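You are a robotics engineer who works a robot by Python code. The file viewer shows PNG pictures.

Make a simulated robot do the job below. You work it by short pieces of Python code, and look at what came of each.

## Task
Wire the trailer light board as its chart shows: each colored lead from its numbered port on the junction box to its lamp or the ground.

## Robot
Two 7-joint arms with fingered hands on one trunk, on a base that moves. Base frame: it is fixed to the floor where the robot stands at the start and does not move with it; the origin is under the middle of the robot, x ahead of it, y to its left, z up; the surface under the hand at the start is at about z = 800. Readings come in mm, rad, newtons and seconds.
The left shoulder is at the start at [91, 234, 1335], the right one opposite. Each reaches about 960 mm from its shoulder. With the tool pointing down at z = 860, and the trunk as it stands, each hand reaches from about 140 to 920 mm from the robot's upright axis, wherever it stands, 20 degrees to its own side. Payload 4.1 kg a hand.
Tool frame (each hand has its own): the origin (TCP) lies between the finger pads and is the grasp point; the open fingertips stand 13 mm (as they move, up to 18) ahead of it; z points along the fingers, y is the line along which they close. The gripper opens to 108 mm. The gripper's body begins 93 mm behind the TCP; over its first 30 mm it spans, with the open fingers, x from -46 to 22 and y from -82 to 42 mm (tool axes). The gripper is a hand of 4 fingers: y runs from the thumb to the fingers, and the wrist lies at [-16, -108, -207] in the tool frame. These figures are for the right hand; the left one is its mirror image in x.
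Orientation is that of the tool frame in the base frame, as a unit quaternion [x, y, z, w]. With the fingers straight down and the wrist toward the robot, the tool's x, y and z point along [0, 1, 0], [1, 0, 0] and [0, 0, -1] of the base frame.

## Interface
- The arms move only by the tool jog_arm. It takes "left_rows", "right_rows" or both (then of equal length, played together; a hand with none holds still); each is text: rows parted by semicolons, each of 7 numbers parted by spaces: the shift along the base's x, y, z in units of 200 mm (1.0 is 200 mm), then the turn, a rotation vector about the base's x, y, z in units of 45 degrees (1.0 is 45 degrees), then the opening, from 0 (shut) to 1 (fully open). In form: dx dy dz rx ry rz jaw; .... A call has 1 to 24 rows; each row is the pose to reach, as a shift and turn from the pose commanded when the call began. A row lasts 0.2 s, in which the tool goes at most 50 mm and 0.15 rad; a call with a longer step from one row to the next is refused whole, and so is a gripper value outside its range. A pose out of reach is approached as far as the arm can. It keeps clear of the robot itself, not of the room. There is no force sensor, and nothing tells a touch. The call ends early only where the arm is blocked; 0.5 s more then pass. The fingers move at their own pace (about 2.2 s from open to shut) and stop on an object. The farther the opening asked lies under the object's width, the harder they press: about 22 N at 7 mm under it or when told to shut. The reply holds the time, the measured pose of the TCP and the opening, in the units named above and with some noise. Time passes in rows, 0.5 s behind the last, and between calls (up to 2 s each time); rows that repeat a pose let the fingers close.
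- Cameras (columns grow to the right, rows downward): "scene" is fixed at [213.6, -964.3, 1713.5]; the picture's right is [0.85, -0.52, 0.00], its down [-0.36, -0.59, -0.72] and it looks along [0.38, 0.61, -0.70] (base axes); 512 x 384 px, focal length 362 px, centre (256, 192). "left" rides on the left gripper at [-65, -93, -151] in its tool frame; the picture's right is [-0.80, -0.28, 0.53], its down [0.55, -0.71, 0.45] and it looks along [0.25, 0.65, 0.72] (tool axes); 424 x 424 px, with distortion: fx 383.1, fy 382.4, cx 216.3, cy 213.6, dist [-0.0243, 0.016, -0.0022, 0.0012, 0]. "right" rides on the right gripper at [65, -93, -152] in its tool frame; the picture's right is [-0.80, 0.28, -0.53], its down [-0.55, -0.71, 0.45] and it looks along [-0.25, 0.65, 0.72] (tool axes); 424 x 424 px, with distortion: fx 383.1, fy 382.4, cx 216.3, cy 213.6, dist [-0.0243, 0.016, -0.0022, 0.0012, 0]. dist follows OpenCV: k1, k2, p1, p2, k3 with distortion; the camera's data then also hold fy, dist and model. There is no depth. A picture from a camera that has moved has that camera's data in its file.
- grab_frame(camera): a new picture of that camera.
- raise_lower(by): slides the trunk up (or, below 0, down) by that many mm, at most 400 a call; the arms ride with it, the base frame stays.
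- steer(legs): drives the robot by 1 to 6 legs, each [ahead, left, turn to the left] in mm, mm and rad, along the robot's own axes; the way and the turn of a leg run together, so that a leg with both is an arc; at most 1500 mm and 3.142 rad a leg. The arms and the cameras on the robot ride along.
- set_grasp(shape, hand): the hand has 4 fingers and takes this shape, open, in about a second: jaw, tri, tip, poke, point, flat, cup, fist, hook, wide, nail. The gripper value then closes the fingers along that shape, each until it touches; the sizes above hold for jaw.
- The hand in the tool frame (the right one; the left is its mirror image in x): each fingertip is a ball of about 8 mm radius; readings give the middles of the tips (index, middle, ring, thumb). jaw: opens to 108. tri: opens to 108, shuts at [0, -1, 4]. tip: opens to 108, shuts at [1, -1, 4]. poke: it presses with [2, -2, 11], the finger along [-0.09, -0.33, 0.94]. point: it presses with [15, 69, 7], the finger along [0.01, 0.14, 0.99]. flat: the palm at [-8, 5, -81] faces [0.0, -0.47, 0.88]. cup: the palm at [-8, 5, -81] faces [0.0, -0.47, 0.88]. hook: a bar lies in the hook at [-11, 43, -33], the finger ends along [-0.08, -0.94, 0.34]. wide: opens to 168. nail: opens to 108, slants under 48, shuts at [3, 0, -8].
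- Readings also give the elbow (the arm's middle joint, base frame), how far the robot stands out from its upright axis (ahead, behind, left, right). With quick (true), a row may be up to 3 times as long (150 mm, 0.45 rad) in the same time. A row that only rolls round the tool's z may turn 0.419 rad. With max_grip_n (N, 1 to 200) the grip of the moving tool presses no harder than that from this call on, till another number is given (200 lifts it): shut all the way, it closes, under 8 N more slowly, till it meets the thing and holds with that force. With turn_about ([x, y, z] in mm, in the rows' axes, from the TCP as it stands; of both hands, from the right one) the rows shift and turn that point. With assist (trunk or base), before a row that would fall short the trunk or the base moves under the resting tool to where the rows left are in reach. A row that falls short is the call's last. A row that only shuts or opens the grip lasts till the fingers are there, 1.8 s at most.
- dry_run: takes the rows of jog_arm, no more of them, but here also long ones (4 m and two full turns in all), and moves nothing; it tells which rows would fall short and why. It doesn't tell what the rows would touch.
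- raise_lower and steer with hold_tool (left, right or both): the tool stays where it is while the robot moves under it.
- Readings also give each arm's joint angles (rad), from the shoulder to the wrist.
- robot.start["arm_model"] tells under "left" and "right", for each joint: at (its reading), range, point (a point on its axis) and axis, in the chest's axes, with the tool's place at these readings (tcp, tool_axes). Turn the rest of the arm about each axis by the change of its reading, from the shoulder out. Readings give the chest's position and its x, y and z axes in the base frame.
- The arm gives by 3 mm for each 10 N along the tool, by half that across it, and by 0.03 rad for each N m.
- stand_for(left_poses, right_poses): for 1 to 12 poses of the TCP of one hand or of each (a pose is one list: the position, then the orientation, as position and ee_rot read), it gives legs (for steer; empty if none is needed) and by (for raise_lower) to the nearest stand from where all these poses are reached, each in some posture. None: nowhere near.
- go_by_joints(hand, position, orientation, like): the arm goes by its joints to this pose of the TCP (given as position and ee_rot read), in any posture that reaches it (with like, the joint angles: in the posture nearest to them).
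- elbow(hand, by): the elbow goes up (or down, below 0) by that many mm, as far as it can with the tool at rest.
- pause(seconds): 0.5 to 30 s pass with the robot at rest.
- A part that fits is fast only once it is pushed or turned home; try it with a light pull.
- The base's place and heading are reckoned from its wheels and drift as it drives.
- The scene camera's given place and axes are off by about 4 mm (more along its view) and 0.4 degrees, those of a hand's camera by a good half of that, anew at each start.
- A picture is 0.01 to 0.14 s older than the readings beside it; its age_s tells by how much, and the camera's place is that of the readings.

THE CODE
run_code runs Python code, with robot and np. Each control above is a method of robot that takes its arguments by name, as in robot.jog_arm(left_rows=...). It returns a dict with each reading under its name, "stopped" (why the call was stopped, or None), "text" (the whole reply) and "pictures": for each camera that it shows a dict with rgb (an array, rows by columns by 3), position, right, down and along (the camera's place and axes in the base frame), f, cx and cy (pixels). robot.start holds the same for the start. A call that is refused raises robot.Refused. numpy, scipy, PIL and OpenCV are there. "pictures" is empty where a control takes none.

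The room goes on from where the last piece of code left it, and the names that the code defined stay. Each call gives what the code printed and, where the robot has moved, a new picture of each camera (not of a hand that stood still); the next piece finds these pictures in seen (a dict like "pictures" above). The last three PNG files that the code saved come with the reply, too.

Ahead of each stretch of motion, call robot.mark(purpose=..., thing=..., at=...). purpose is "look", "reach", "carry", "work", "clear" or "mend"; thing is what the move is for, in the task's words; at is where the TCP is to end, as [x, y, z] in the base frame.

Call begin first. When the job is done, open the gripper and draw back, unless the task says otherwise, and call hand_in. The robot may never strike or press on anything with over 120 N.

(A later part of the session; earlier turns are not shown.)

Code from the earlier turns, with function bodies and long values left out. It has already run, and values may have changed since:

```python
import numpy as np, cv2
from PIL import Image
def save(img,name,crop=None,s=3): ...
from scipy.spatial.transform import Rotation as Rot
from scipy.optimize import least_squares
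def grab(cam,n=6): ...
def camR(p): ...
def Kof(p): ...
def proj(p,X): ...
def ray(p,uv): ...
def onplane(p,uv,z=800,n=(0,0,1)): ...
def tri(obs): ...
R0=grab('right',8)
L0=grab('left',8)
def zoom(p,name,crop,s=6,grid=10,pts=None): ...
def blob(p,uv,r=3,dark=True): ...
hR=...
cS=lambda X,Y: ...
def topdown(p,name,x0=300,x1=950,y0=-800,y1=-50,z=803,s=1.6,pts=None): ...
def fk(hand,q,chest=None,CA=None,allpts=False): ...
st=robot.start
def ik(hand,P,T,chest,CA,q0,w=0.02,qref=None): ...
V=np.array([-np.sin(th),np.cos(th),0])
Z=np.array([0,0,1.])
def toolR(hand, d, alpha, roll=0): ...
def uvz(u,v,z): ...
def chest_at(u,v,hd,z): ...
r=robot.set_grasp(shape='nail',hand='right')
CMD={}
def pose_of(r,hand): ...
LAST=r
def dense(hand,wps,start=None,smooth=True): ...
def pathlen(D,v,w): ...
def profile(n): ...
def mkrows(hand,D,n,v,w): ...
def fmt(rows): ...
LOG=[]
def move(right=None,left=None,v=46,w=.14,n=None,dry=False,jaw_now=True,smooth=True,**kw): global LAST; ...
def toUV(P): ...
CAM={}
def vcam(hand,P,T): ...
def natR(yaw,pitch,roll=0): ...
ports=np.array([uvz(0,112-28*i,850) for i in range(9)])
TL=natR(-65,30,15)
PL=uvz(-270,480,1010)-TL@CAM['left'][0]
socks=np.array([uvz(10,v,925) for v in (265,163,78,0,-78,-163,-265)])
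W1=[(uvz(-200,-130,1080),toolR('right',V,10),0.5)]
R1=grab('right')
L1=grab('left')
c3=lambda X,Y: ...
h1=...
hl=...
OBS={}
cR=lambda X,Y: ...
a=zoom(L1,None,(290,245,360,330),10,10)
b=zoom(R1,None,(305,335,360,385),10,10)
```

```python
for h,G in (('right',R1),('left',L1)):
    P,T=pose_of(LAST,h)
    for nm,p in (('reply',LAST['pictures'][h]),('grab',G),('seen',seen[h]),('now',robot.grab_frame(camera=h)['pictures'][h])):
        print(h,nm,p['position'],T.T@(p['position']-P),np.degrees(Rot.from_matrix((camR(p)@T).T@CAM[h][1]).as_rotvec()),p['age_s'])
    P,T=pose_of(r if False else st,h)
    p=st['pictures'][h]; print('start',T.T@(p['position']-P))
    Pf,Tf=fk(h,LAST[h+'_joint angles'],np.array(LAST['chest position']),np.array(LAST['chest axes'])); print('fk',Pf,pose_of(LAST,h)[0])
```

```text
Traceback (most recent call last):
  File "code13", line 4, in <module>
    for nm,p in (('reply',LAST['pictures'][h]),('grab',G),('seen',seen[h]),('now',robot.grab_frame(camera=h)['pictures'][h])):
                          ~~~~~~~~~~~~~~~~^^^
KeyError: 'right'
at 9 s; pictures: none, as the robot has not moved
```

```python
print(seen.keys())
for h,G in (('right',R1),('left',L1)):
    P,T=pose_of(LAST,h)
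    for nm,p in (('grab',G),('grab last',G['r']['pictures'][h]),('seen',seen.get(h,G)),('now',robot.grab_frame(camera=h)['pictures'][h])):
        print(h,nm,p['position'],T.T@(p['position']-P),np.degrees(Rot.from_matrix((camR(p)@T).T@CAM[h][1]).as_rotvec()),p['age_s'])
    Pf,Tf=fk(h,LAST[h+'_joint angles'],np.array(LAST['chest position']),np.array(LAST['chest axes'])); print('fk',Pf,pose_of(LAST,h)[0])
```

```text
dict_keys(['scene', 'right', 'left'])
right grab [ 488.5 -402.9 1173.5] [  64.18  -92.93 -151.96] [-0.05 -0.11 -0.06] 0.087
right grab last [ 488.5 -402.9 1173.5] [  64.18  -92.93 -151.96] [-0.05 -0.11 -0.06] 0.087
right seen [ 488.5 -402.9 1173.5] [  64.18  -92.93 -151.96] [-0.05 -0.11 -0.06] 0.087
right now [ 488.5 -402.9 1173.5] [  64.18  -92.93 -151.96] [-0.05 -0.11 -0.06] 0.087
fk [ 569.89 -444.96 1013.83] [ 573.7 -446.7 1010.2]
left grab [ 632.8  146.5 1009.1] [ -66.06  -94.03 -152.  ] [ 0.05  0.04 -0.08] 0.09
left grab last [ 632.8  146.5 1009.1] [ -66.06  -94.03 -152.  ] [ 0.05  0.04 -0.08] 0.09
left seen [ 632.8  146.5 1009.1] [ -66.06  -94.03 -152.  ] [ 0.05  0.04 -0.08] 0.09
left now [ 632.8  146.5 1009.1] [ -66.06  -94.03 -152.  ] [ 0.05  0.04 -0.08] 0.09
fk [759.98  24.46 948.71] [763.1  23.6 944.1]
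at 9 s; pictures: none, as the robot has not moved
```

```python
VIEWS={'R0':(R0,'right',pose_of(st,'right')),'L0':(L0,'left',pose_of(st,'left')),'R1':(R1,'right',pose_of(LAST,'right')),'L1':(L1,'left',pose_of(LAST,'left'))}
def look(name,cam,n=5):
    p=grab(cam,n)
    if cam!='scene':
        P,T=pose_of(LAST,cam); p['tool']=(P,T); p['tips']=np.array(LAST[cam+'_fingertips']); p['cmd']=(CMD[cam][0].copy(),CMD[cam][1].copy())
        VIEWS[name]=(p,cam,(P,T))
        print(name,'cam in tool',T.T@(p['position']-P),np.degrees(Rot.from_matrix((camR(p)@T).T@CAM[cam][1]).as_rotvec()))
    del p['r']
    return p
move(right=[(uvz(-270,175,940),toolR('right',V,28),0.3)])
print(LAST['right_fingertips'])
R2=look('R2','right');L2=look('L2','left')
zoom(R2,'a.png',(0,0,424,424),3,20)
```

```text
right n 9 err [0.1 1.6 0.6] rot err [ 0.19  0.01 -0.05] w 32.9 q [0.204, 0.572, -0.602, 2.182, 0.201, -1.258, 1.304]
[[0.6, 24.4, -7.1], [-10.4, -5.5, -50.6], [-26.3, -7.8, -59.0], [0.4, -24.6, -9.0]]
R2 cam in tool [  63.51  -95.67 -151.36] [-0.21 -0.18 -0.14]
L2 cam in tool [ -65.46  -93.82 -153.38] [-0.11 -0.02  0.03]
at 12 s; pictures: scene, right, a.png
```

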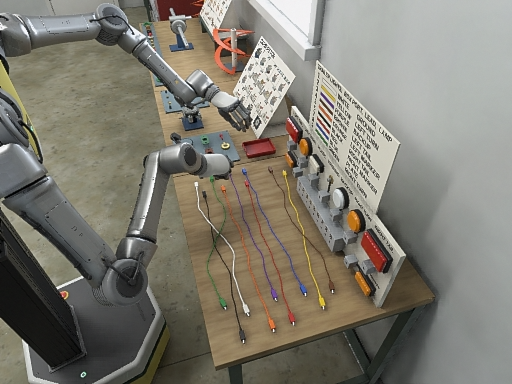

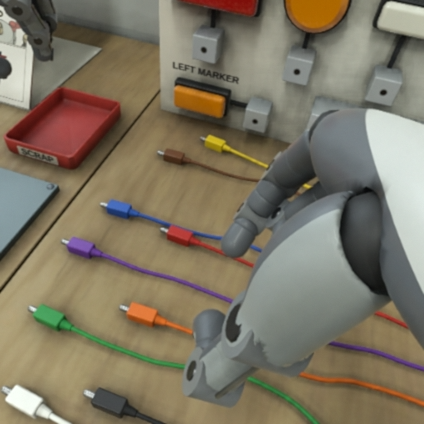

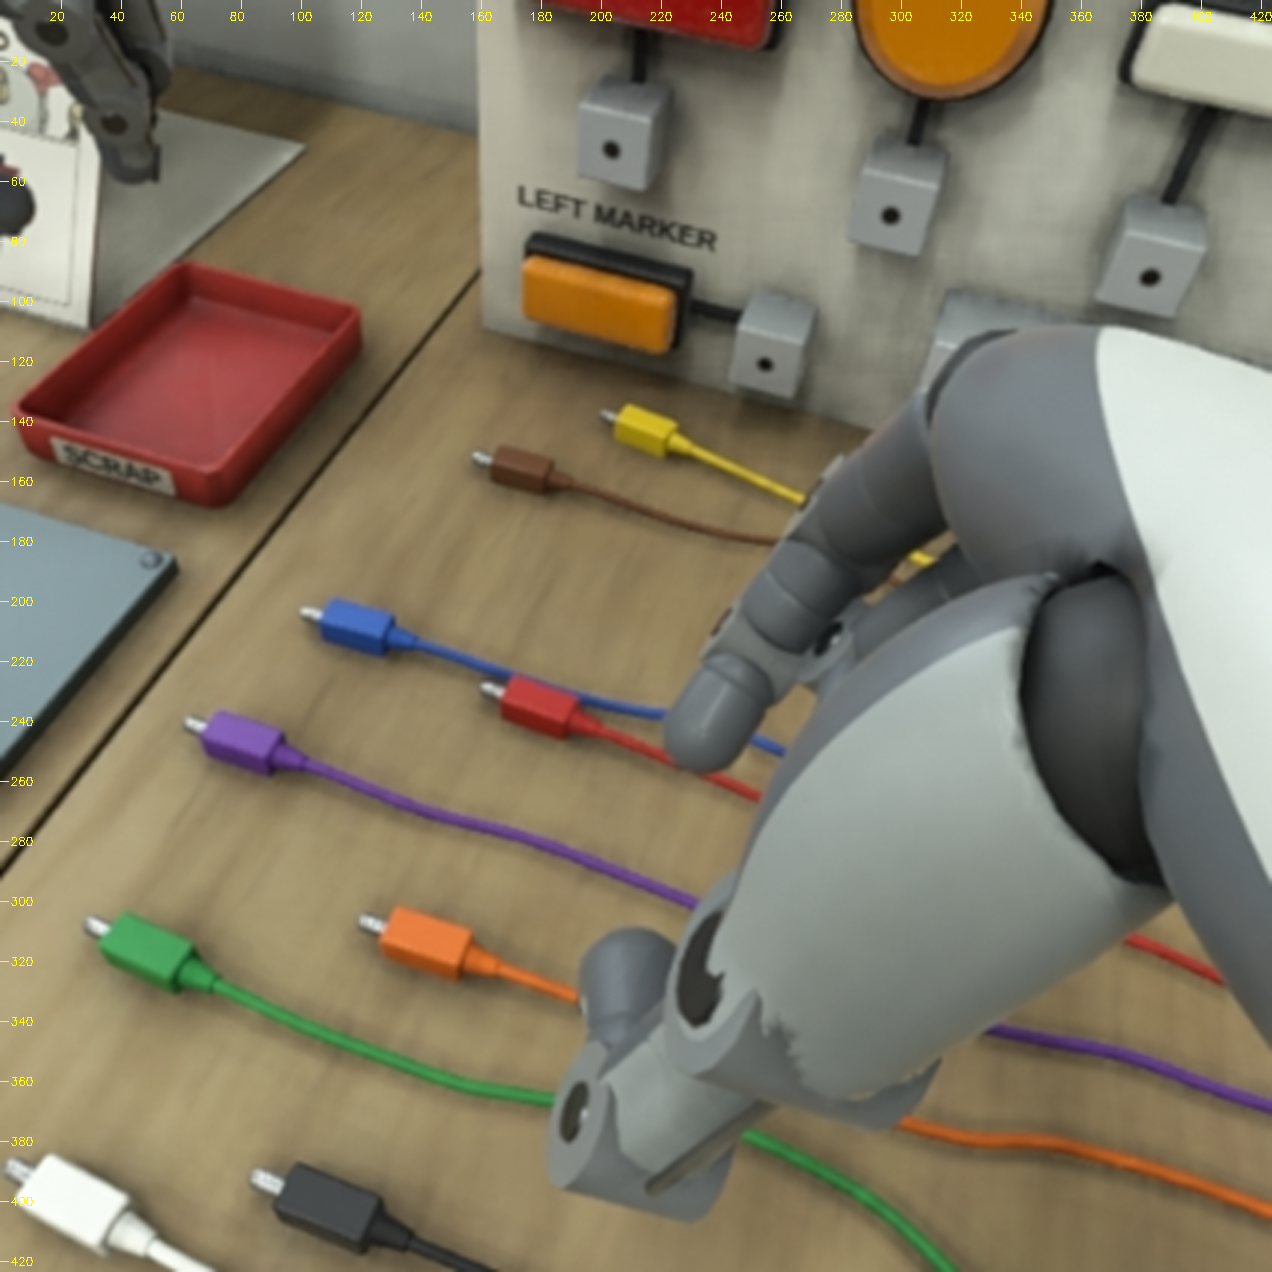

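```python
OBS['R2']=(R2,'right',{k:blob(R2,c3(*v),5) for k,v in {'LTail':(612,149),'LTurn':(891,215),'PL':(1150,277),'LM':(766,363)}.items()})
OBS['L2']=(L2,'left',{k:blob(L2,v,4 if k in('1','2','LM','LTurn','PL') else 3) for k,v in OBS['L1'][2].items()})
print({k:(OBS['L2'][2][k]-OBS['L1'][2][k]).round(2).tolist() for k in ('1','5','9','LM','GND')})
MNT={'right':[np.array([65,-93,-152.]),CAM['right'][1].copy()],'left':[np.array([-65,-93,-151.]),CAM['left'][1].copy()]}
# nominal mount rotation: mean over views
for h in MNT:
    Rs=Rot.from_matrix([camR(v[0])@v[2][1] for v in VIEWS.values() if v[1]==h]); MNT[h][1]=Rs.mean().as_matrix()
MNT0={h:[a.copy() for a in MNT[h]] for h in MNT}
def mkcam(hand,P,T,mnt=None,base=None):
    m=mnt or MNT[hand]
    p=dict(base) if base is not None else {k:R0[k] for k in ('f','fy','cx','cy','dist')}
    p['position']=P+T@m[0]; p['right'],p['down'],p['along']=m[1]@T.T
    return p
def boardpts(b):
    ox,oy,oz,t,pitch,du,dz,v1,v2,v3,vm,dzm=b
    u=np.array([np.cos(t),np.sin(t),0]); v=np.array([-np.sin(t),np.cos(t),0]); o=np.array([ox,oy,oz])
    loc={str(k):(0,pitch*(5-k),0) for k in range(1,10)}
    loc.update(GND=(du,0,dz),PL=(du,v1,dz),BK=(du,-v1,dz),LTurn=(du,v2,dz),RTurn=(du,-v2,dz),LTail=(du,v3,dz),RTail=(du,-v3,dz),LM=(du,vm,dzm),RM=(du,-vm,dzm))
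    return {k:o+a*u+c*v+d*Z for k,(a,c,d) in loc.items()},loc
b0=np.array([791,-391,837,np.radians(-14.7),30,11,75,81.5,171,274,204.5,0])
def bundle(names,sp=0.5,sr=0.1,verbose=True):
    def unpack(x):
        b=x[:12]; m={}
        for i,h in enumerate(('right','left')):
            d=x[12+6*i:18+6*i]; m[h]=[MNT0[h][0]+d[:3],Rot.from_rotvec(np.radians(d[3:])).as_matrix()@MNT0[h][1]]
        cams={}
        for i,n in enumerate(names):
            d=x[24+6*i:30+6*i]; _,h,(P,T)=VIEWS[n]
            cams[n]=mkcam(h,P+d[:3],Rot.from_rotvec(np.radians(d[3:])).as_matrix()@T,m[h])
        return b,m,cams
    def f(x):
        b,m,cams=unpack(x); H,_=boardpts(b); r=[]
        for n in names:
            o=OBS[n][2]; ks=list(o)
            r.append(((proj(cams[n],[H[k] for k in ks])-np.array([o[k] for k in ks]))/0.2).ravel())
        r.append(x[12:24]/np.tile([2,2,2,.25,.25,.25],2)); r.append(x[24:]/np.tile([sp,sp,sp,sr,sr,sr],len(names)))
        return np.concatenate(r)
    s=least_squares(f,np.r_[b0,np.zeros(12+6*len(names))],x_scale='jac',loss='soft_l1')
    b,m,cams=unpack(s.x); H,loc=boardpts(b)
    if verbose:
        print('board',b,np.degrees(b[3])); print('mounts',s.x[12:24].reshape(2,6))
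        for i,n in enumerate(names):
            o=OBS[n][2]; ks=list(o); e=proj(cams[n],[H[k] for k in ks])-np.array([o[k] for k in ks])
            print(n,s.x[24+6*i:30+6*i],'rms %.2f max %.2f'%(np.sqrt((e**2).mean()),abs(e).max()),ks[np.argmax(abs(e).max(1))])
        C=np.linalg.inv(s.jac.T@s.jac); print('sd',np.sqrt(np.diag(C))[:24])
    return b,m,cams,H,loc
B,m_,CAMS,H,LOC=bundle(['R0','L0','R1','L1','R2','L2'])
```

```text
{'1': [0.37, -0.28], '5': [0.29, -0.2], '9': [0.24, -0.18], 'LM': [0.28, -0.52], 'GND': [0.3, -0.18]}
board [ 786.47 -386.2   841.16   -0.25   29.92   11.46   73.95   81.77  171.44  273.78  204.78    2.52] -14.431953253850548
mounts [[ 0.85 -8.71 -1.32 -0.28  0.07 -0.07]
 [-2.87  1.24 -2.44  0.1   0.27  0.12]]
R0 [-0.1   0.19 -0.23  0.01  0.09  0.04] rms 0.20 max 0.83 RTail
L0 [ 0.28 -0.05  0.16 -0.03 -0.14  0.02] rms 0.05 max 0.06 LTail
R1 [-0.03 -0.08 -0.03  0.01 -0.05 -0.03] rms 0.05 max 0.12 PL
L1 [ 0.    0.08 -0.07  0.05 -0.01  0.01] rms 0.98 max 3.40 RM
R2 [-0.05 -0.17  0.27 -0.02 -0.05 -0.02] rms 0.12 max 0.30 LM
L2 [-0.06  0.03 -0.08  0.03  0.01  0.06] rms 0.75 max 3.43 RM
sd [1.27 1.8  2.15 0.   0.08 0.24 0.24 0.23 0.41 0.71 0.5  0.22 1.89 1.7  1.68 0.21 0.12 0.12 1.93 1.42 1.91 0.15 0.17 0.13]
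at 12 s; pictures: none, as the robot has not moved
```

```python
for n in ('L1','L2'): OBS[n][2].pop('RM',None)
B,m_,CAMS,H,LOC=bundle(['R0','L0','R1','L1','R2','L2'])
for n in CAMS:
    o=OBS[n][2]; print(n,{k:(proj(CAMS[n],H[k])[0]-o[k]).round(1).tolist() for k in o})
def circ(p,C,r,n=40):
    d=C-p['position']; D=np.linalg.norm(d); d/=D
    a=np.cross(d,[.3,.2,1]); a/=np.linalg.norm(a); b=np.cross(d,a); t=np.linspace(0,2*np.pi,n,endpoint=False)
    return proj(p,C-d*r*r/D+r*np.sqrt(1-r*r/D/D)*(np.cos(t)[:,None]*a+np.sin(t)[:,None]*b))
P,T=R2['tool']
ims=[]
for m in (MNT0['right'],m_['right']):
    p=mkcam('right',P,T,m,R2)
    pts=np.vstack([circ(p,P+T@R2['tips'][i],8,24) for i in (0,3)])
    ims.append(zoom(R2,None,(180,205,270,350),7,10,pts))
Image.fromarray(np.hstack(ims)).save('a.png')
```

```text
board [ 786.71 -386.93  840.4    -0.25   29.95   11.89   73.81   81.89  171.62  273.92  204.6     2.31] -14.380814726145873
mounts [[ 0.1  -7.63 -1.76 -0.17  0.13 -0.04]
 [-1.43  2.78 -1.72  0.18  0.02  0.34]]
R0 [-0.02  0.23 -0.18  0.02  0.06  0.04] rms 0.20 max 0.95 RTail
L0 [ 0.28 -0.01  0.15 -0.02 -0.14  0.03] rms 0.05 max 0.06 LTail
R1 [-0.12 -0.15 -0.02  0.02 -0.03 -0.01] rms 0.05 max 0.09 GND
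L1 [ 0.04  0.09 -0.09  0.06  0.   -0.01] rms 0.59 max 2.75 RTail
R2 [-0.05 -0.14  0.19 -0.02 -0.03 -0.03] rms 0.05 max 0.12 PL
L2 [-0.1  -0.01 -0.05  0.05  0.03  0.07] rms 0.06 max 0.14 RTail
sd [1.23 1.6  2.04 0.   0.07 0.22 0.24 0.22 0.4  0.68 0.49 0.23 1.66 1.62 1.71 0.18 0.11 0.11 1.58 1.52 1.77 0.15 0.14 0.13]
R0 {'1': [0.1, -0.1], '2': [0.0, -0.1], '3': [0.0, -0.0], '4': [0.1, -0.1], '5': [-0.0, -0.0], '6': [-0.1, 0.0], '7': [-0.0, -0.0], '8': [0.0, -0.0], '9': [-0.1, -0.1], 'LTurn': [-0.0, -0.0], 'PL': [-0.1, 0.0], 'GND': [-0.1, 0.1], 'BK': [0.1, 0.0], 'RTurn': [-0.2, 0.1], 'RTail': [0.3, -1.0], 'LM': [0.1, 0.2], 'RM': [-0.1, 0.3]}
L0 {'LTail': [-0.0, -0.1]}
R1 {'1': [-0.0, -0.1], '2': [-0.0, -0.0], '3': [-0.1, -0.1], '4': [0.0, -0.0], '5': [0.1, 0.0], '6': [0.0, 0.0], '7': [-0.0, -0.0], '8': [0.1, -0.0], '9': [-0.0, -0.0], 'PL': [-0.1, 0.1], 'GND': [0.0, 0.1], 'BK': [0.0, 0.1]}
L1 {'1': [0.2, 0.1], '2': [0.0, -0.0], '3': [0.1, 0.0], '4': [0.1, -0.0], '5': [0.0, -0.0], '6': [0.0, -0.0], '7': [-0.0, 0.0], '8': [-0.1, 0.0], '9': [-0.1, 0.1], 'LM': [-0.0, -0.0], 'LTurn': [-0.1, -0.0], 'PL': [-0.0, -0.0], 'GND': [-0.1, -0.0], 'BK': [-0.0, 0.1], 'RTurn': [-0.1, 0.2], 'RTail': [1.8, -2.8]}
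R2 {'LTail': [0.0, 0.0], 'LTurn': [-0.1, -0.0], 'PL': [0.1, -0.0], 'LM': [-0.1, -0.0]}
L2 {'1': [0.0, -0.0], '2': [0.0, 0.0], '3': [0.1, 0.0], '4': [0.1, 0.1], '5': [0.0, -0.1], '6': [0.0, -0.0], '7': [0.0, -0.1], '8': [-0.1, -0.1], '9': [-0.0, 0.0], 'LM': [-0.1, 0.0], 'LTurn': [-0.1, -0.0], 'PL': [-0.0, -0.0], 'GND': [-0.0, -0.1], 'BK': [0.0, 0.1], 'RTurn': [0.0, 0.0], 'RTail': [-0.1, 0.1]}
at 12 s; pictures: a.png
```

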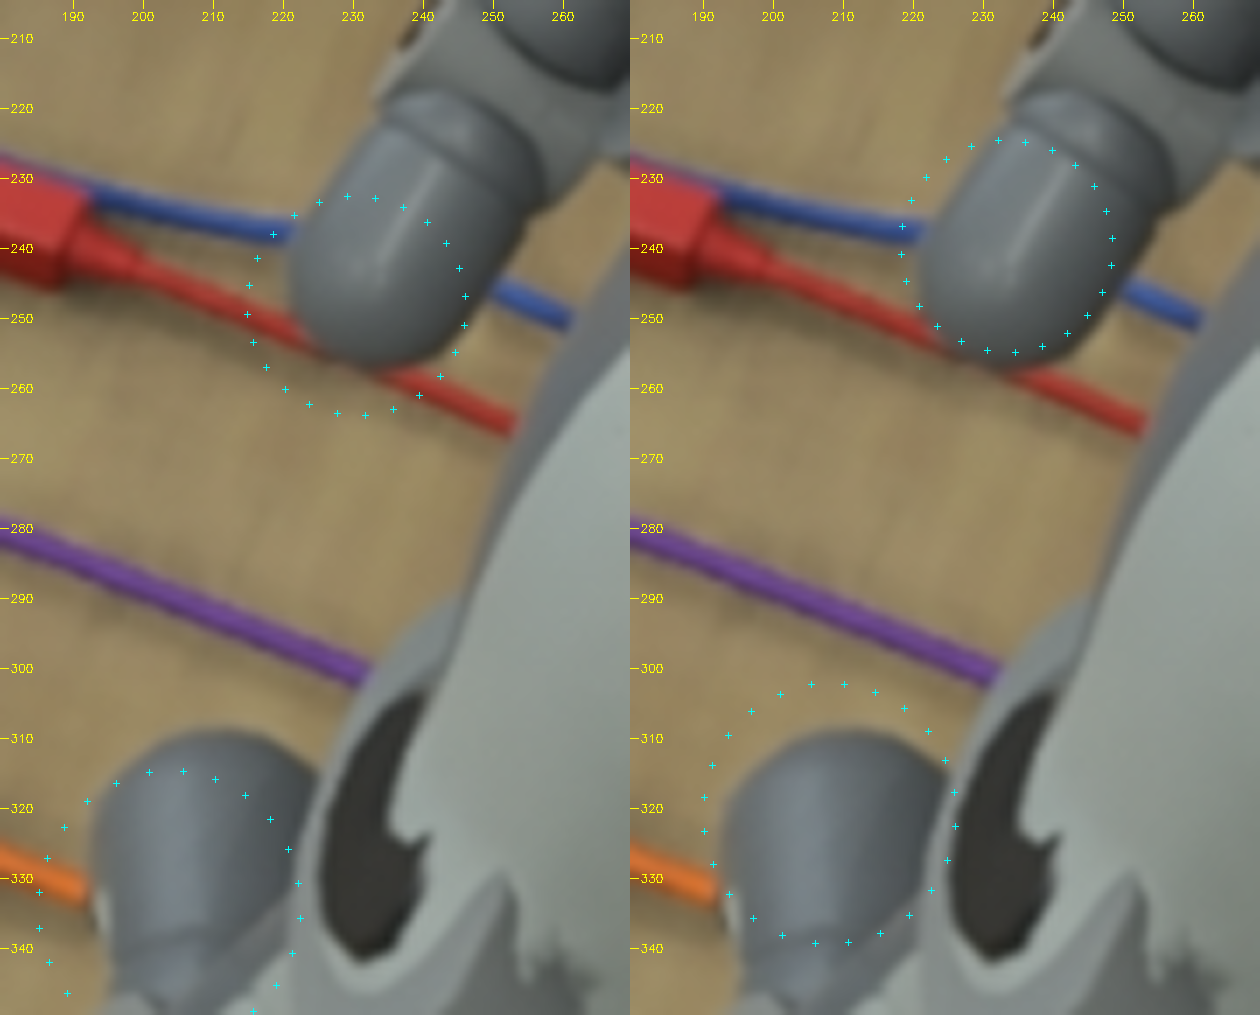

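```python
from scipy.ndimage import map_coordinates, gaussian_filter
def samp(img,uv,order=1):
    uv=np.asarray(uv); return np.stack([map_coordinates(img[...,c].astype(float),[uv[...,1],uv[...,0]],order=order,mode='nearest') for c in range(3)],-1)
def fitcirc(p,c,r,a0,a1):
    c=np.array(c,float)
    for it in range(3):
        A=np.radians(np.linspace(a0,a1,40)); d=np.c_[np.cos(A),np.sin(A)]; t=np.linspace(-3,3,25)
        Sx=samp(p['rgb'],c+d[:,None,:]*(r+t)[None,:,None],3)
        g=np.linalg.norm(np.gradient(Sx,axis=1),axis=2); w=np.clip(g-0.5*g.max(1,keepdims=True),0,None)
        E=c+d*(r+(w*t).sum(1)/w.sum(1))[:,None]
        s=least_squares(lambda x:np.linalg.norm(E-x[:2],axis=1)-x[2],np.r_[c,r],loss='soft_l1',f_scale=.2); c,r=s.x[:2],s.x[2]
    return c,r,E
TIPOBS=[]; ims=[]
for p,hand,tips,i,c,r_,a0,a1 in [(R2,'right',R2['tips'],0,(235.3,243),14.2,40,195),(R2,'right',R2['tips'],3,(210.5,326.5),17.5,185,315),
    (R1,'right',LOG[0]['right_fingertips'],0,(238,236.5),14.2,40,195),(R1,'right',LOG[0]['right_fingertips'],3,(208,339.5),17.5,185,315),
    (L1,'left',LOG[0]['left_fingertips'],0,(232,248),14.2,-10,130),(L1,'left',LOG[0]['left_fingertips'],1,(204,266),13.5,-10,120),(L0,'left',st['left_fingertips'],0,(212,196),12,-20,130),(R0,'right',st['right_fingertips'],0,(229.5,197),12,60,200)]:
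    c,r_,E=fitcirc(p,c,r_,a0,a1); t=np.array(tips[i]); D=np.linalg.norm(t-MNT0[hand][0])
    pp=mkcam(hand,np.zeros(3),np.eye(3),MNT0[hand])
    print(hand,i,c,'r mm %.2f'%(r_*D/383),'nominal off',c-proj(pp,t)[0])
    TIPOBS.append((hand,t,c)); x,y=int(c[0]),int(c[1]); ims.append(zoom(p,None,(x-25,y-25,x+25,y+25),6,0,E[::3]))
Image.fromarray(np.vstack([np.hstack(ims[:4]),np.hstack(ims[4:])])).save('a.png')
```

```text
right 0 [233.48 244.92] r mm 6.99 nominal off [ 3.04 -3.24]
right 3 [210.7  327.22] r mm 8.33 nominal off [ 6.94 -6.66]
right 0 [237.55 236.57] r mm 7.39 nominal off [ 4.18 -4.94]
right 3 [208.32 340.87] r mm 8.60 nominal off [ 6.52 -5.54]
left 0 [234.21 252.83] r mm 5.99 nominal off [8.14 0.63]
left 1 [203.73 266.07] r mm 8.04 nominal off [ 4.55 -3.97]
left 0 [210.29 194.94] r mm 7.70 nominal off [ 2.46 -3.28]
right 0 [229.14 197.49] r mm 7.34 nominal off [ 4.51 -2.99]
at 12 s; pictures: a.png
```

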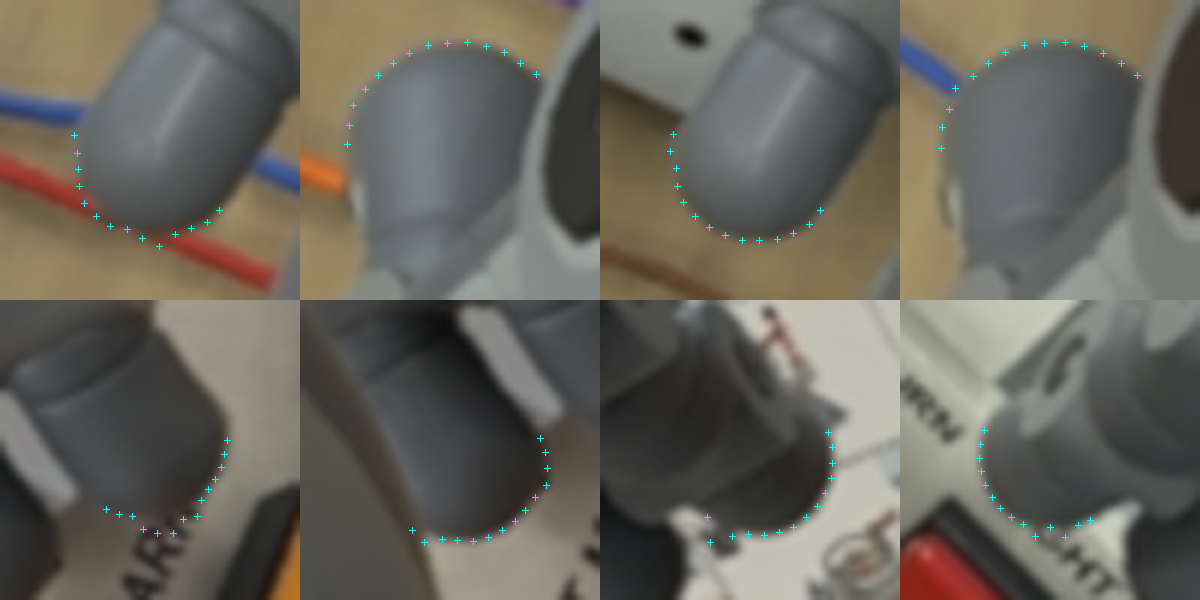

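```python
OBS['L1'][2].pop('RTail',None);OBS['R0'][2].pop('RTail',None)
TIPOBS=[t for i,t in enumerate(TIPOBS) if i!=4]
def bundle(names,sp=0.6,sr=0.1,verbose=True):
    def unpack(x):
        b=x[:12]; m={}
        for i,h in enumerate(('right','left')):
            d=x[12+6*i:18+6*i]; m[h]=[MNT0[h][0]+d[:3],Rot.from_rotvec(np.radians(d[3:])).as_matrix()@MNT0[h][1]]
        cams={}
        for i,n in enumerate(names):
            d=x[24+6*i:30+6*i]; pp,h,(P,T)=VIEWS[n]
            cams[n]=mkcam(h,P+d[:3],Rot.from_rotvec(np.radians(d[3:])).as_matrix()@T,m[h],pp)
        return b,m,cams
    def f(x):
        b,m,cams=unpack(x); H,_=boardpts(b); r=[]
        for n in names:
            o=OBS[n][2]; ks=list(o)
            r.append(((proj(cams[n],[H[k] for k in ks])-np.array([o[k] for k in ks]))/0.15).ravel())
        for h,t,c in TIPOBS: r.append((proj(mkcam(h,np.zeros(3),np.eye(3),m[h]),t)[0]-c)/1.5)
        r.append([(b[4]-30)/.02])
        r.append(x[12:24]/np.tile([2,2,2,.25,.25,.25],2)); r.append(x[24:]/np.tile([sp,sp,sp,sr,sr,sr],len(names)))
        return np.concatenate(r)
    s=least_squares(f,np.r_[b0,np.zeros(12+6*len(names))],x_scale='jac',loss='soft_l1',f_scale=2)
    b,m,cams=unpack(s.x); H,loc=boardpts(b)
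    if verbose:
        print('board',b,np.degrees(b[3])); print('mounts',s.x[12:24].reshape(2,6))
        for i,n in enumerate(names):
            o=OBS[n][2]; ks=list(o); e=proj(cams[n],[H[k] for k in ks])-np.array([o[k] for k in ks])
            print(n,s.x[24+6*i:30+6*i],'rms %.2f max %.2f'%(np.sqrt((e**2).mean()),abs(e).max()),ks[np.argmax(abs(e).max(1))])
        print('tips',[(proj(mkcam(h,np.zeros(3),np.eye(3),m[h]),t)[0]-c).round(1).tolist() for h,t,c in TIPOBS])
        C=np.linalg.inv(s.jac.T@s.jac); print('sd',np.sqrt(np.diag(C))[:24])
    return b,m,cams,H,loc
B,m_,CAMS,H,LOC=bundle(['R0','L0','R1','L1','R2','L2'])
MNT=m_
th=B[3]; U=np.array([np.cos(th),np.sin(th),0]); V=np.array([-np.sin(th),np.cos(th),0]); O=B[:3].copy()
a=zoom(R2,None,(0,290,75,340),10,10);b=zoom(R2,None,(75,370,150,420),10,10)
c=zoom(R2,None,(145,125,245,175),7.5,10)
Image.fromarray(np.vstack([a,b,c])).save('a.png')
```

```text
board [ 790.08 -386.1   837.77   -0.25   30.     12.06   74.03   81.99  171.86  274.48  204.91    2.16] -14.423686579568987
mounts [[ 1.42 -4.07 -0.49 -0.01  0.16 -0.08]
 [ 1.58  0.52 -0.89  0.24 -0.02  0.43]]
R0 [-0.01  0.35  0.01  0.02 -0.    0.03] rms 0.08 max 0.23 LM
L0 [ 1.08 -0.28  0.58 -0.1  -0.66  0.04] rms 0.06 max 0.09 LTail
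R1 [-0.2  -0.06 -0.25  0.02 -0.01 -0.  ] rms 0.04 max 0.09 5
L1 [-0.12  0.02 -0.12  0.13  0.01  0.02] rms 0.04 max 0.10 1
R2 [-0.47  0.03  0.04 -0.01  0.01 -0.01] rms 0.04 max 0.09 PL
L2 [-0.04 -0.04 -0.21  0.1   0.01  0.05] rms 0.04 max 0.11 4
tips [[1.7, -0.8], [-0.8, 0.1], [0.5, 1.0], [-0.2, -1.4], [-1.6, 2.1], [0.7, 1.4], [-0.2, 0.1]]
sd [0.8  0.7  0.86 0.   0.02 0.15 0.13 0.1  0.17 0.34 0.21 0.16 0.61 0.66 0.85 0.14 0.09 0.1  0.89 0.79 0.96 0.12 0.12 0.11]
at 12 s; pictures: a.png
```

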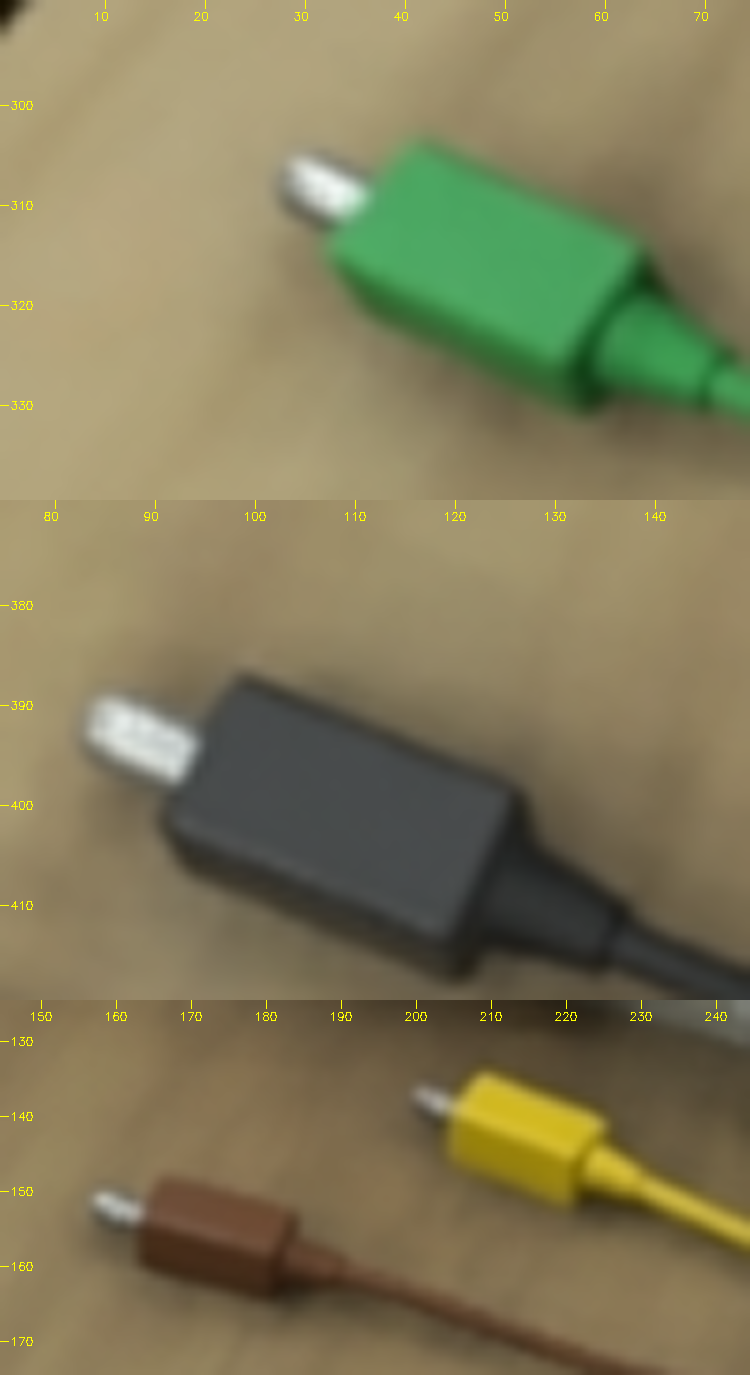

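```python
# plug frame: origin at centre of the front face, x along the pin, z up
DIM=dict(L=22.,W=12.,H=11.,pr=2.6,pl=9.)
def plug_edges(X,R,cam,dim,pin=True,n=8):
    L,W,Hh=dim['L'],dim['W'],dim['H']; c=R.T@(cam['position']-X)
    lo=np.array([-L,-W/2,-Hh/2]); hi=np.array([0,W/2,Hh/2]); out=[]
    vis={(a,s):(c[a]>hi[a] if s else c[a]<lo[a]) for a in range(3) for s in (0,1)}
    for a in range(3):
        b,d=[i for i in range(3) if i!=a]
        for sb in (0,1):
            for sd in (0,1):
                nv=int(vis[b,sb])+int(vis[d,sd])
                if nv==0: continue
                m=n*2 if a==0 else n
                for t in np.linspace(.12,.88,m) if a else np.linspace(.07,.93,m):
                    q=np.zeros(3); q[a]=-t if a==0 else t-.5; q[b]=(sb-1) if b==0 else sb-.5; q[d]=sd-.5
                    e=np.zeros(3); e[a]=1
                    if a!=0 and nv==1 and abs(t-.5)<.3 and ((q[0]==0 and not vis[0,1]) or (q[0]==-1 and vis[0,0]) or (q[0]==0 and vis[0,1])) : w=.3
                    else: w=1 if nv==1 else .5
                    out.append(np.r_[q,e,w,0])
    return np.array(out)
def edge_pts(E,X,R,dim):
    sc=np.array([dim['L'],dim['W'],dim['H']])
    return X+(E[:,:3]*sc)@R.T,E[:,3:6]@R.T
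def find_edges(p,uv,nrm,rng):
    t=np.arange(-rng,rng+.01,.25)
    Sx=samp(p['rgb'],uv[:,None,:]+nrm[:,None,:]*t[None,:,None],3)
    g=np.linalg.norm(np.gradient(Sx,axis=1),axis=2)*4
    gw=g*np.exp(-.5*(t/(rng*.8))**2)
    i=np.clip(gw.argmax(1),1,len(t)-2); k=np.arange(len(i))
    for _ in range(4):
        i=np.clip(i+(g[k,i+1]>g[k,i]).astype(int)-(g[k,i-1]>g[k,i]).astype(int),1,len(t)-2)
    a,b,c=g[k,i-1],g[k,i],g[k,i+1]; den=a-2*b+c
    off=t[i]+np.clip(np.where(den<-1e-6,.5*(a-c)/np.minimum(den,-1e-6),0),-1,1)*.25
    ok=(i>1)&(i<len(t)-2)
    return uv+nrm*off[:,None],np.where(ok,np.clip(b/12,0,1),0)
def fit_edges(cams,x0,model,prior=None,rngs=(3,2.5,2,1.5,1.5),masks=None):
    x=np.array(x0,float)
    for rng in rngs:
        X,R,dim=model(x); D=[]
        for j,p in enumerate(cams):
            E=plug_edges(X,R,p,dim); Q,Dd=edge_pts(E,X,R,dim)
            uv=proj(p,Q); tg=proj(p,Q+Dd)-uv; tg/=np.linalg.norm(tg,axis=1)[:,None]; nr=np.c_[-tg[:,1],tg[:,0]]
            e,w=find_edges(p,uv,nr,rng); w=w*E[:,6]*((uv>2)&(uv<421)).all(1)
            if masks is not None and masks[j] is not None: w=w*masks[j](Q,uv)
            D.append((p,E,e,nr,w))
        def f(x):
            X,R,dim=model(x); r=[((proj(p,edge_pts(E,X,R,dim)[0])-e)*nr).sum(1)*w/.3 for p,E,e,nr,w in D]
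            if prior is not None: r.append(prior(x))
            return np.concatenate(r)
        s=least_squares(f,x,loss='soft_l1',x_scale='jac',max_nfev=30); x=s.x
    return x,D,s
def wire(X,R,dim,p,im,crop,s,col=(0,255,255)):
    L,W,Hh=dim['L'],dim['W'],dim['H']; x0,y0=max(0,crop[0]),max(0,crop[1])
    def ln(pts):
        uv=proj(p,X+np.array(pts)@R.T); q=((uv-[x0,y0]+.5)*s-.5)
        cv2.polylines(im,[np.round(q*16).astype(np.int32)],False,col,1,cv2.LINE_AA,4)
    for xx in (0,-L): ln([(xx,a*W/2,b*Hh/2) for a,b in ((1,1),(1,-1),(-1,-1),(-1,1),(1,1))])
    for a in (1,-1):
        for b in (1,-1): ln([(0,a*W/2,b*Hh/2),(-L,a*W/2,b*Hh/2)])
    t=np.linspace(0,2*np.pi,25)
    ln(np.c_[np.full(25,dim['pl']),dim['pr']*np.cos(t),dim['pr']*np.sin(t)]); ln([(0,0,0),(dim['pl'],0,0)])
def showplug(p,X,R,dim=None,s=8,half=36,pts=None,draw=True):
    dim=dim or DIM; c=proj(p,X+R@[-5,0,0])[0]; x,y=int(np.clip(c[0],half,p['rgb'].shape[1]-half)),int(np.clip(c[1],half,p['rgb'].shape[0]-half)); crop=(x-half,y-half,x+half,y+half)
    im=zoom(p,None,crop,s,10,pts)
    if draw: wire(X,R,dim,p,im,crop,s)
    return im
Rz=lambda a:Rot.from_rotvec([0,0,a]).as_matrix()
ims=[]
for nm,a,b,a2,b2 in [('brown',(164,153),(336,307),(183,159),(341,286)),('yellow',(206,139.5),(310,284),(223,145),(317,266))]:
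    X0,_=tri([(CAMS['R2'],a),(CAMS['L2'],b)]); X1,_=tri([(CAMS['R2'],a2),(CAMS['L2'],b2)]); d=X0-X1
    model=lambda x:(x[:3],Rz(x[3]),dict(DIM,L=x[4],W=x[5],H=x[6]))
    x,D,s=fit_edges([CAMS['R2'],CAMS['L2'],CAMS['L1']],np.r_[X0,np.arctan2(d[1],d[0]),22,12,11],model)
    print(nm,x,'table',x[2]-x[6]/2)
    X,R,dim=model(x); ims.append(np.hstack([showplug(CAMS[k],X,R,dim,10,26) for k in ('R2','L2')]))
Image.fromarray(np.vstack(ims)).save('a.png')
```

```text
brown [816.59 -87.67 805.56   1.32  23.05  11.7   10.33] table 800.391920731131
yellow [ 851.11 -135.39  806.08    1.15   23.7    12.44    9.72] table 801.2211560678494
at 12 s; pictures: a.png
```

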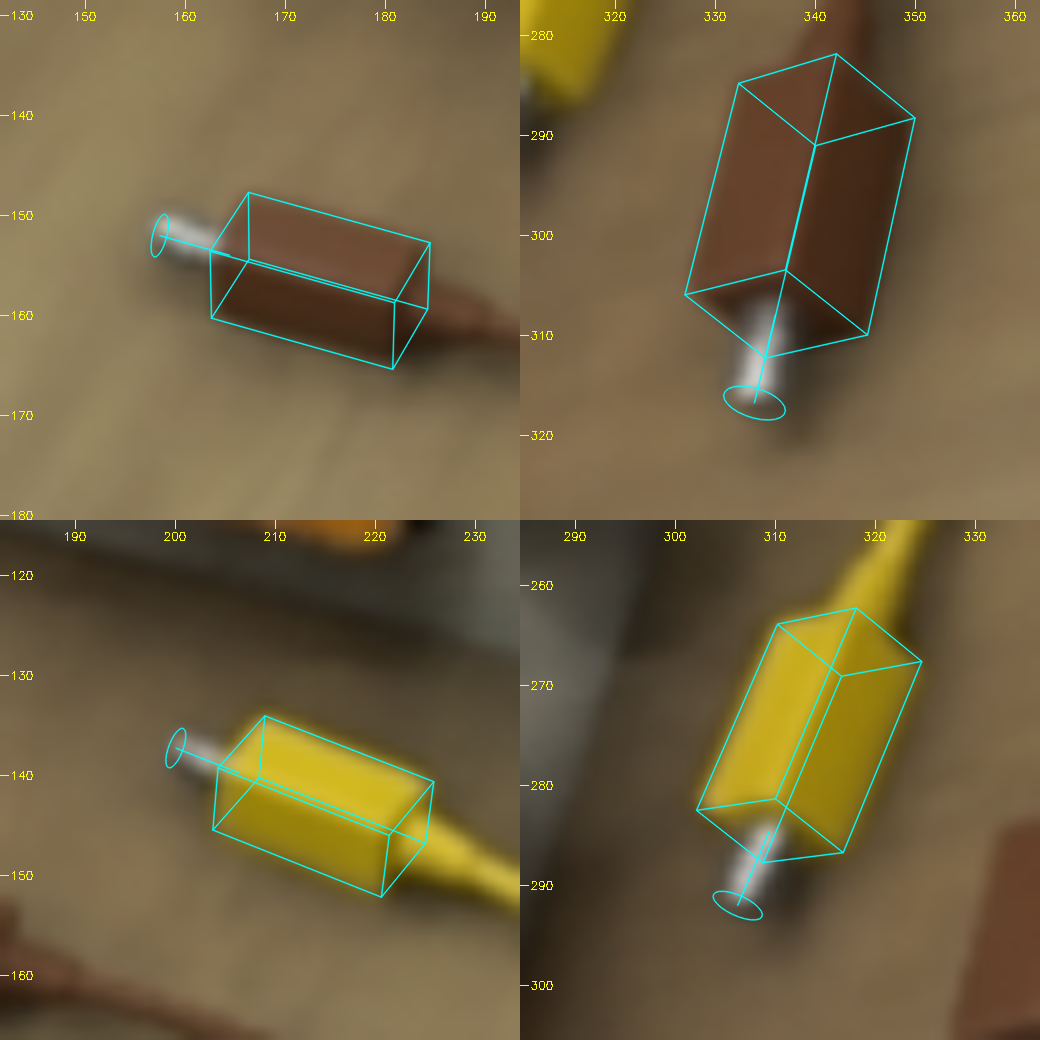

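```python
ZT=800.5
init={'green':((105,935),(190,970)),'black':((283,1186),(380,1225)),'white':((30,1178),(125,1225)),'orange':((385,925),(470,955)),'purple':((208,730),(282,755)),'red':((505,695),(578,720)),'blue':((325,618),(392,638))}
PLG={}; ims=[]
for nm,(a,b) in init.items():
    p=CAMS['R2']; X0=onplane(p,c3(*a),ZT+8)[0]; X1=onplane(p,c3(*b),ZT+7)[0]; d=X0-X1
    model=lambda x:(np.r_[x[:2],ZT+x[5]/2],Rz(x[2]),dict(DIM,L=x[3],W=x[4],H=x[5]))
    x,D,s=fit_edges([p],np.r_[X0[:2],np.arctan2(d[1],d[0]),23,12,10],model,rngs=(4,3,2.5,2,1.5,1.5))
    print(nm,x,np.degrees(x[2])); X,R,dim=model(x); PLG[nm]=(X,R); ims.append(showplug(p,X,R,dim,5,32))
ims.append(ims[0]*0)
Image.fromarray(np.vstack([np.hstack(ims[:4]),np.hstack(ims[4:])])).save('a.png')
```

```text
green [603.75 -13.36   1.22  22.7   11.32  10.87] 69.64602279812097
black [542.45 -76.15   1.29  22.38  11.    13.89] 74.10894909482195
white [542.35 -12.95   1.2   24.08  12.57   0.87] 68.7556218716247
orange [613.   -86.37   1.33  22.65  11.15  10.  ] 76.24248427428466
purple [674.53 -18.45   1.3   22.83  11.09  10.69] 74.45785828032709
red [ 700.14 -108.03    1.27   22.72   11.08   10.1 ] 72.51080531335423
blue [726.23 -42.88   1.35  22.47  11.47  10.57] 77.30835983768341
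at 12 s; pictures: a.png
```

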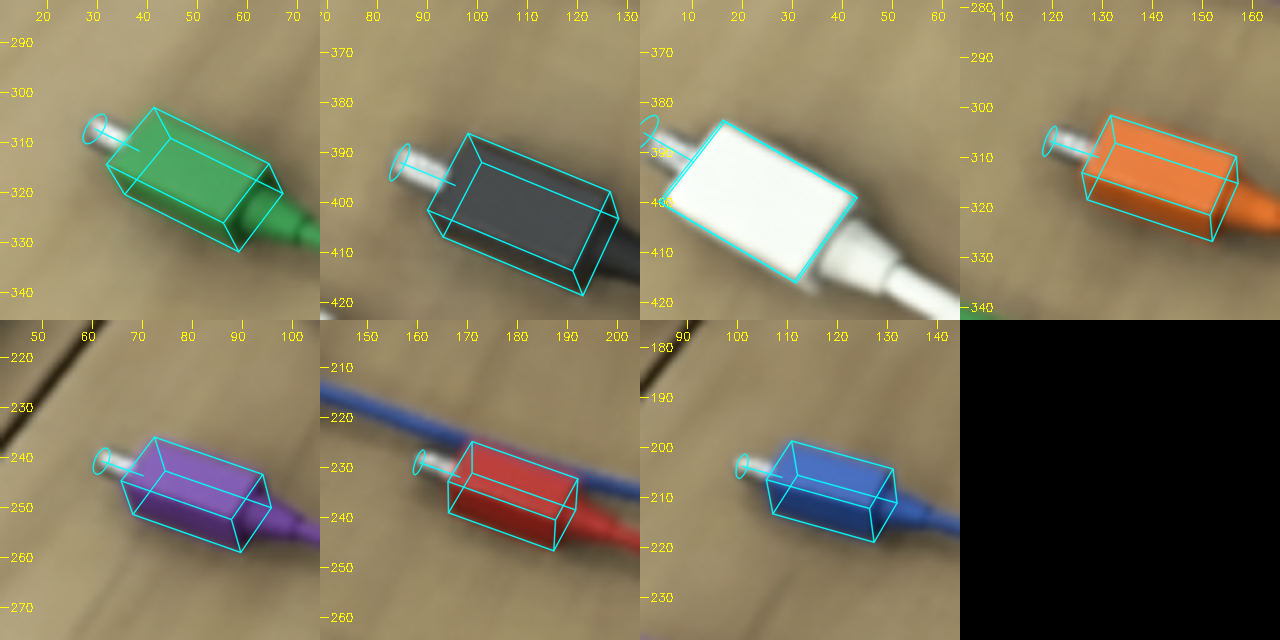

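```python
DIM=dict(L=22.4,W=11.2,H=10.4,pr=2.7,pl=9.)
GP={'right':np.array([2,0,-8.]),'left':np.array([-2,0,-8.])}
ALPHA=35
def grasp_pose(hand,X,R,back=14,h=8,alpha=None):
    d=R[:,0].copy(); d[2]=0; d/=np.linalg.norm(d); T=toolR(hand,d,alpha or ALPHA); G=X-back*d; G[2]=ZT+h
    return G-T@GP[hand],T
def look(name,cam,n=5):
    p=grab(cam,n); del p['r']
    if cam!='scene':
        P,T=pose_of(LAST,cam); p['tool']=(P,T); p['tips']=np.array(LAST[cam+'_fingertips']); p['hand']=cam
        p['given']=(p['position'].copy(),camR(p)); p=mkcam(cam,P,T,None,p); VIEWS[name]=(p,cam,(P,T))
    return p
def fit_table(p,X,R,rngs=(5,4,3,2,1.5),masks=None):
    model=lambda x:(np.r_[x[:2],ZT+DIM['H']/2],Rz(x[2]),DIM)
    x,D,s=fit_edges([p],np.r_[X[:2],np.arctan2(R[1,0],R[0,0])],model,rngs=rngs,masks=masks)
    return model(x)[:2]
P,T=grasp_pose('right',*PLG['green'])
robot.mark(purpose="reach",thing="green lead's left plug",at=P.round().tolist())
move(right=[(P+30*Z,T,0.22)])
print(LAST['right_fingertips'])
R3=look('R3','right')
X,R=PLG['green']; 
model=lambda x:(np.r_[x[:2],ZT+x[5]/2],Rz(x[2]),dict(DIM,L=x[3],W=x[4],H=x[5]))
a=showplug(R3,X,R,None,7,60)
Image.fromarray(a).save('a.png')
```

```text
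right n 5 err [-1.   3.1  1.9] rot err [-0.01  0.24  0.1 ] w 23.5 q [0.192, 0.208, -0.717, 1.714, -0.173, -0.965, 1.471]
[[2.6, 20.3, -7.4], [-9.8, -3.8, -50.9], [-27.3, -7.8, -59.5], [-0.2, -19.4, -9.0]]
at 13 s; pictures: scene, right, a.png
```

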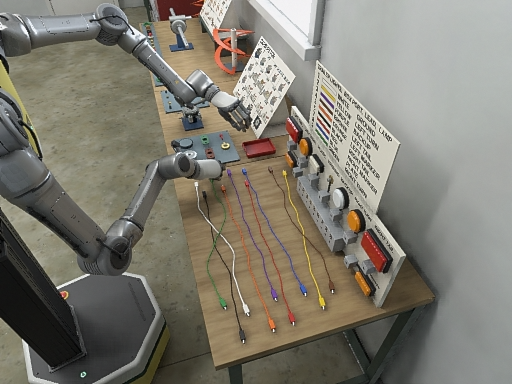

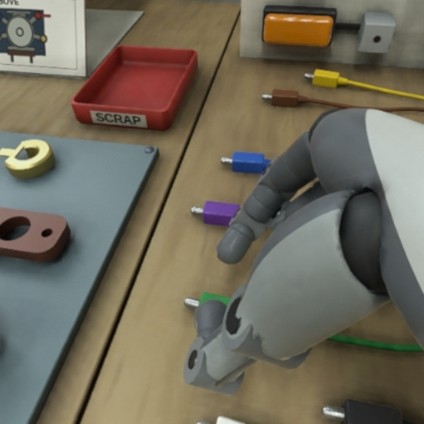

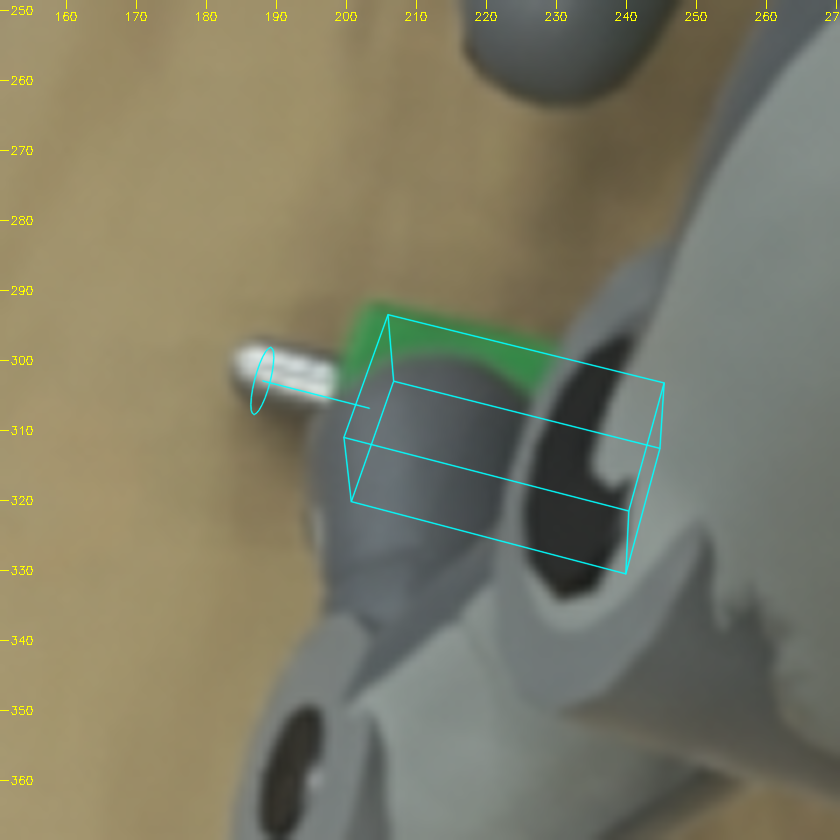

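```python
P,T=R3['tool']
print(T.T@(R3['given'][0]-P), CMD['right'][0].round(1),P)
p=robot.grab_frame(camera='right')['pictures']['right']
print(p['position'],R3['given'][0],seen['right']['position'],p['age_s'])
print(LAST['text'])
print(np.abs(p['rgb'].astype(float)-R3['rgb']).mean())
for n in ('R1','R2','R3'):
    pp=VIEWS[n][0]
Image.fromarray(np.hstack([zoom(p,None,(170,230,260,340),6),zoom(R3,None,(170,230,260,340),6)])).save('a.png')
```

```text
[  61.77  -92.68 -151.8 ] [599.9 -23.7 830.8] [598.9 -20.6 832.7]
[500.  -22.7 992.9] [500.  -22.7 992.9] [500.  -22.7 992.9] 0.097
clock: 13.3
left_position: [763.2, 25.2, 944.2]
left_ee_rot: [0.949, 0.131, 0.153, 0.244]
left_width: 26.7
left_shape: jaw
left_fingertips: [[-8.0, 20.8, 4.0], [10.1, 20.9, 4.4], [26.9, 20.7, -0.2], [0.7, -22.1, 2.4]]
left_joint angles: [1.34, 0.642, -1.984, 1.295, 1.133, 0.45, 0.171]
left_elbow: [448.5, 357.3, 1269.4]
right_position: [598.9, -20.6, 832.7]
right_ee_rot: [0.783, 0.545, 0.245, -0.173]
right_width: 23.5
right_shape: nail
right_fingertips: [[2.6, 20.3, -7.4], [-9.8, -3.8, -50.9], [-27.3, -7.8, -59.5], [-0.2, -19.4, -9.0]]
right_joint angles: [0.192, 0.208, -0.717, 1.714, -0.173, -0.965, 1.471]
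right_elbow: [168.1, -295.7, 950.3]
right joints allow a turn about the tool's z of: [0.698, -6.109]
trunk travel left (down, up): [-825.0, 115.0]
robot x, y, heading: [-1.5, -1.8, 0.001]
stands out: [803.0, 289.0, 445.0, 368.0]
chest position: [6.4, 0.1, 1317.5]
chest axes: [[1.0, 0.0, -0.0041], [0.0, 1.0, -0.0002], [0.0041, 0.0002, 1.0]]
11.042619704521181
at 13 s; pictures: a.png
```

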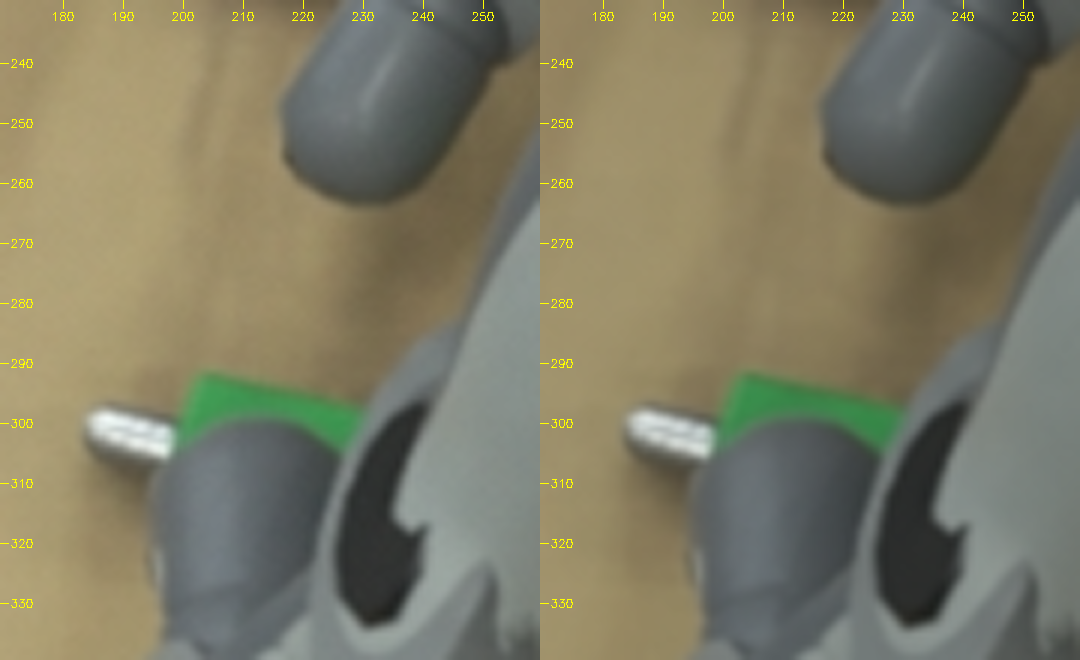

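```python
def comp(hand,P,T):
    Pm,Tm=pose_of(LAST,hand); return P+(CMD[hand][0]-Pm),T
X,R=PLG['green']; X=X+1.4*V+0.7*U; PLG['green']=(X,R)
P,T=grasp_pose('right',X,R,h=7.5)
move(right=[(*comp('right',P,T),0.22)],v=14)
print(LAST['right_fingertips'],pose_of(LAST,'right')[0]-P)
R4=look('R4','right')
Image.fromarray(showplug(R4,X,R,None,7,60)).save('a.png')
```

```text
right n 4 err [-2.4  2.8  2.7] rot err [ 0.08 -0.14  0.17] w 24.4 q [0.208, 0.237, -0.766, 1.618, -0.202, -0.869, 1.564]
[[2.3, 20.4, -8.0], [-9.8, -3.8, -50.9], [-27.3, -7.8, -59.5], [-0.2, -19.4, -9.0]] [-1.43 -0.36  0.8 ]
at 15 s; pictures: scene, right, a.png
```

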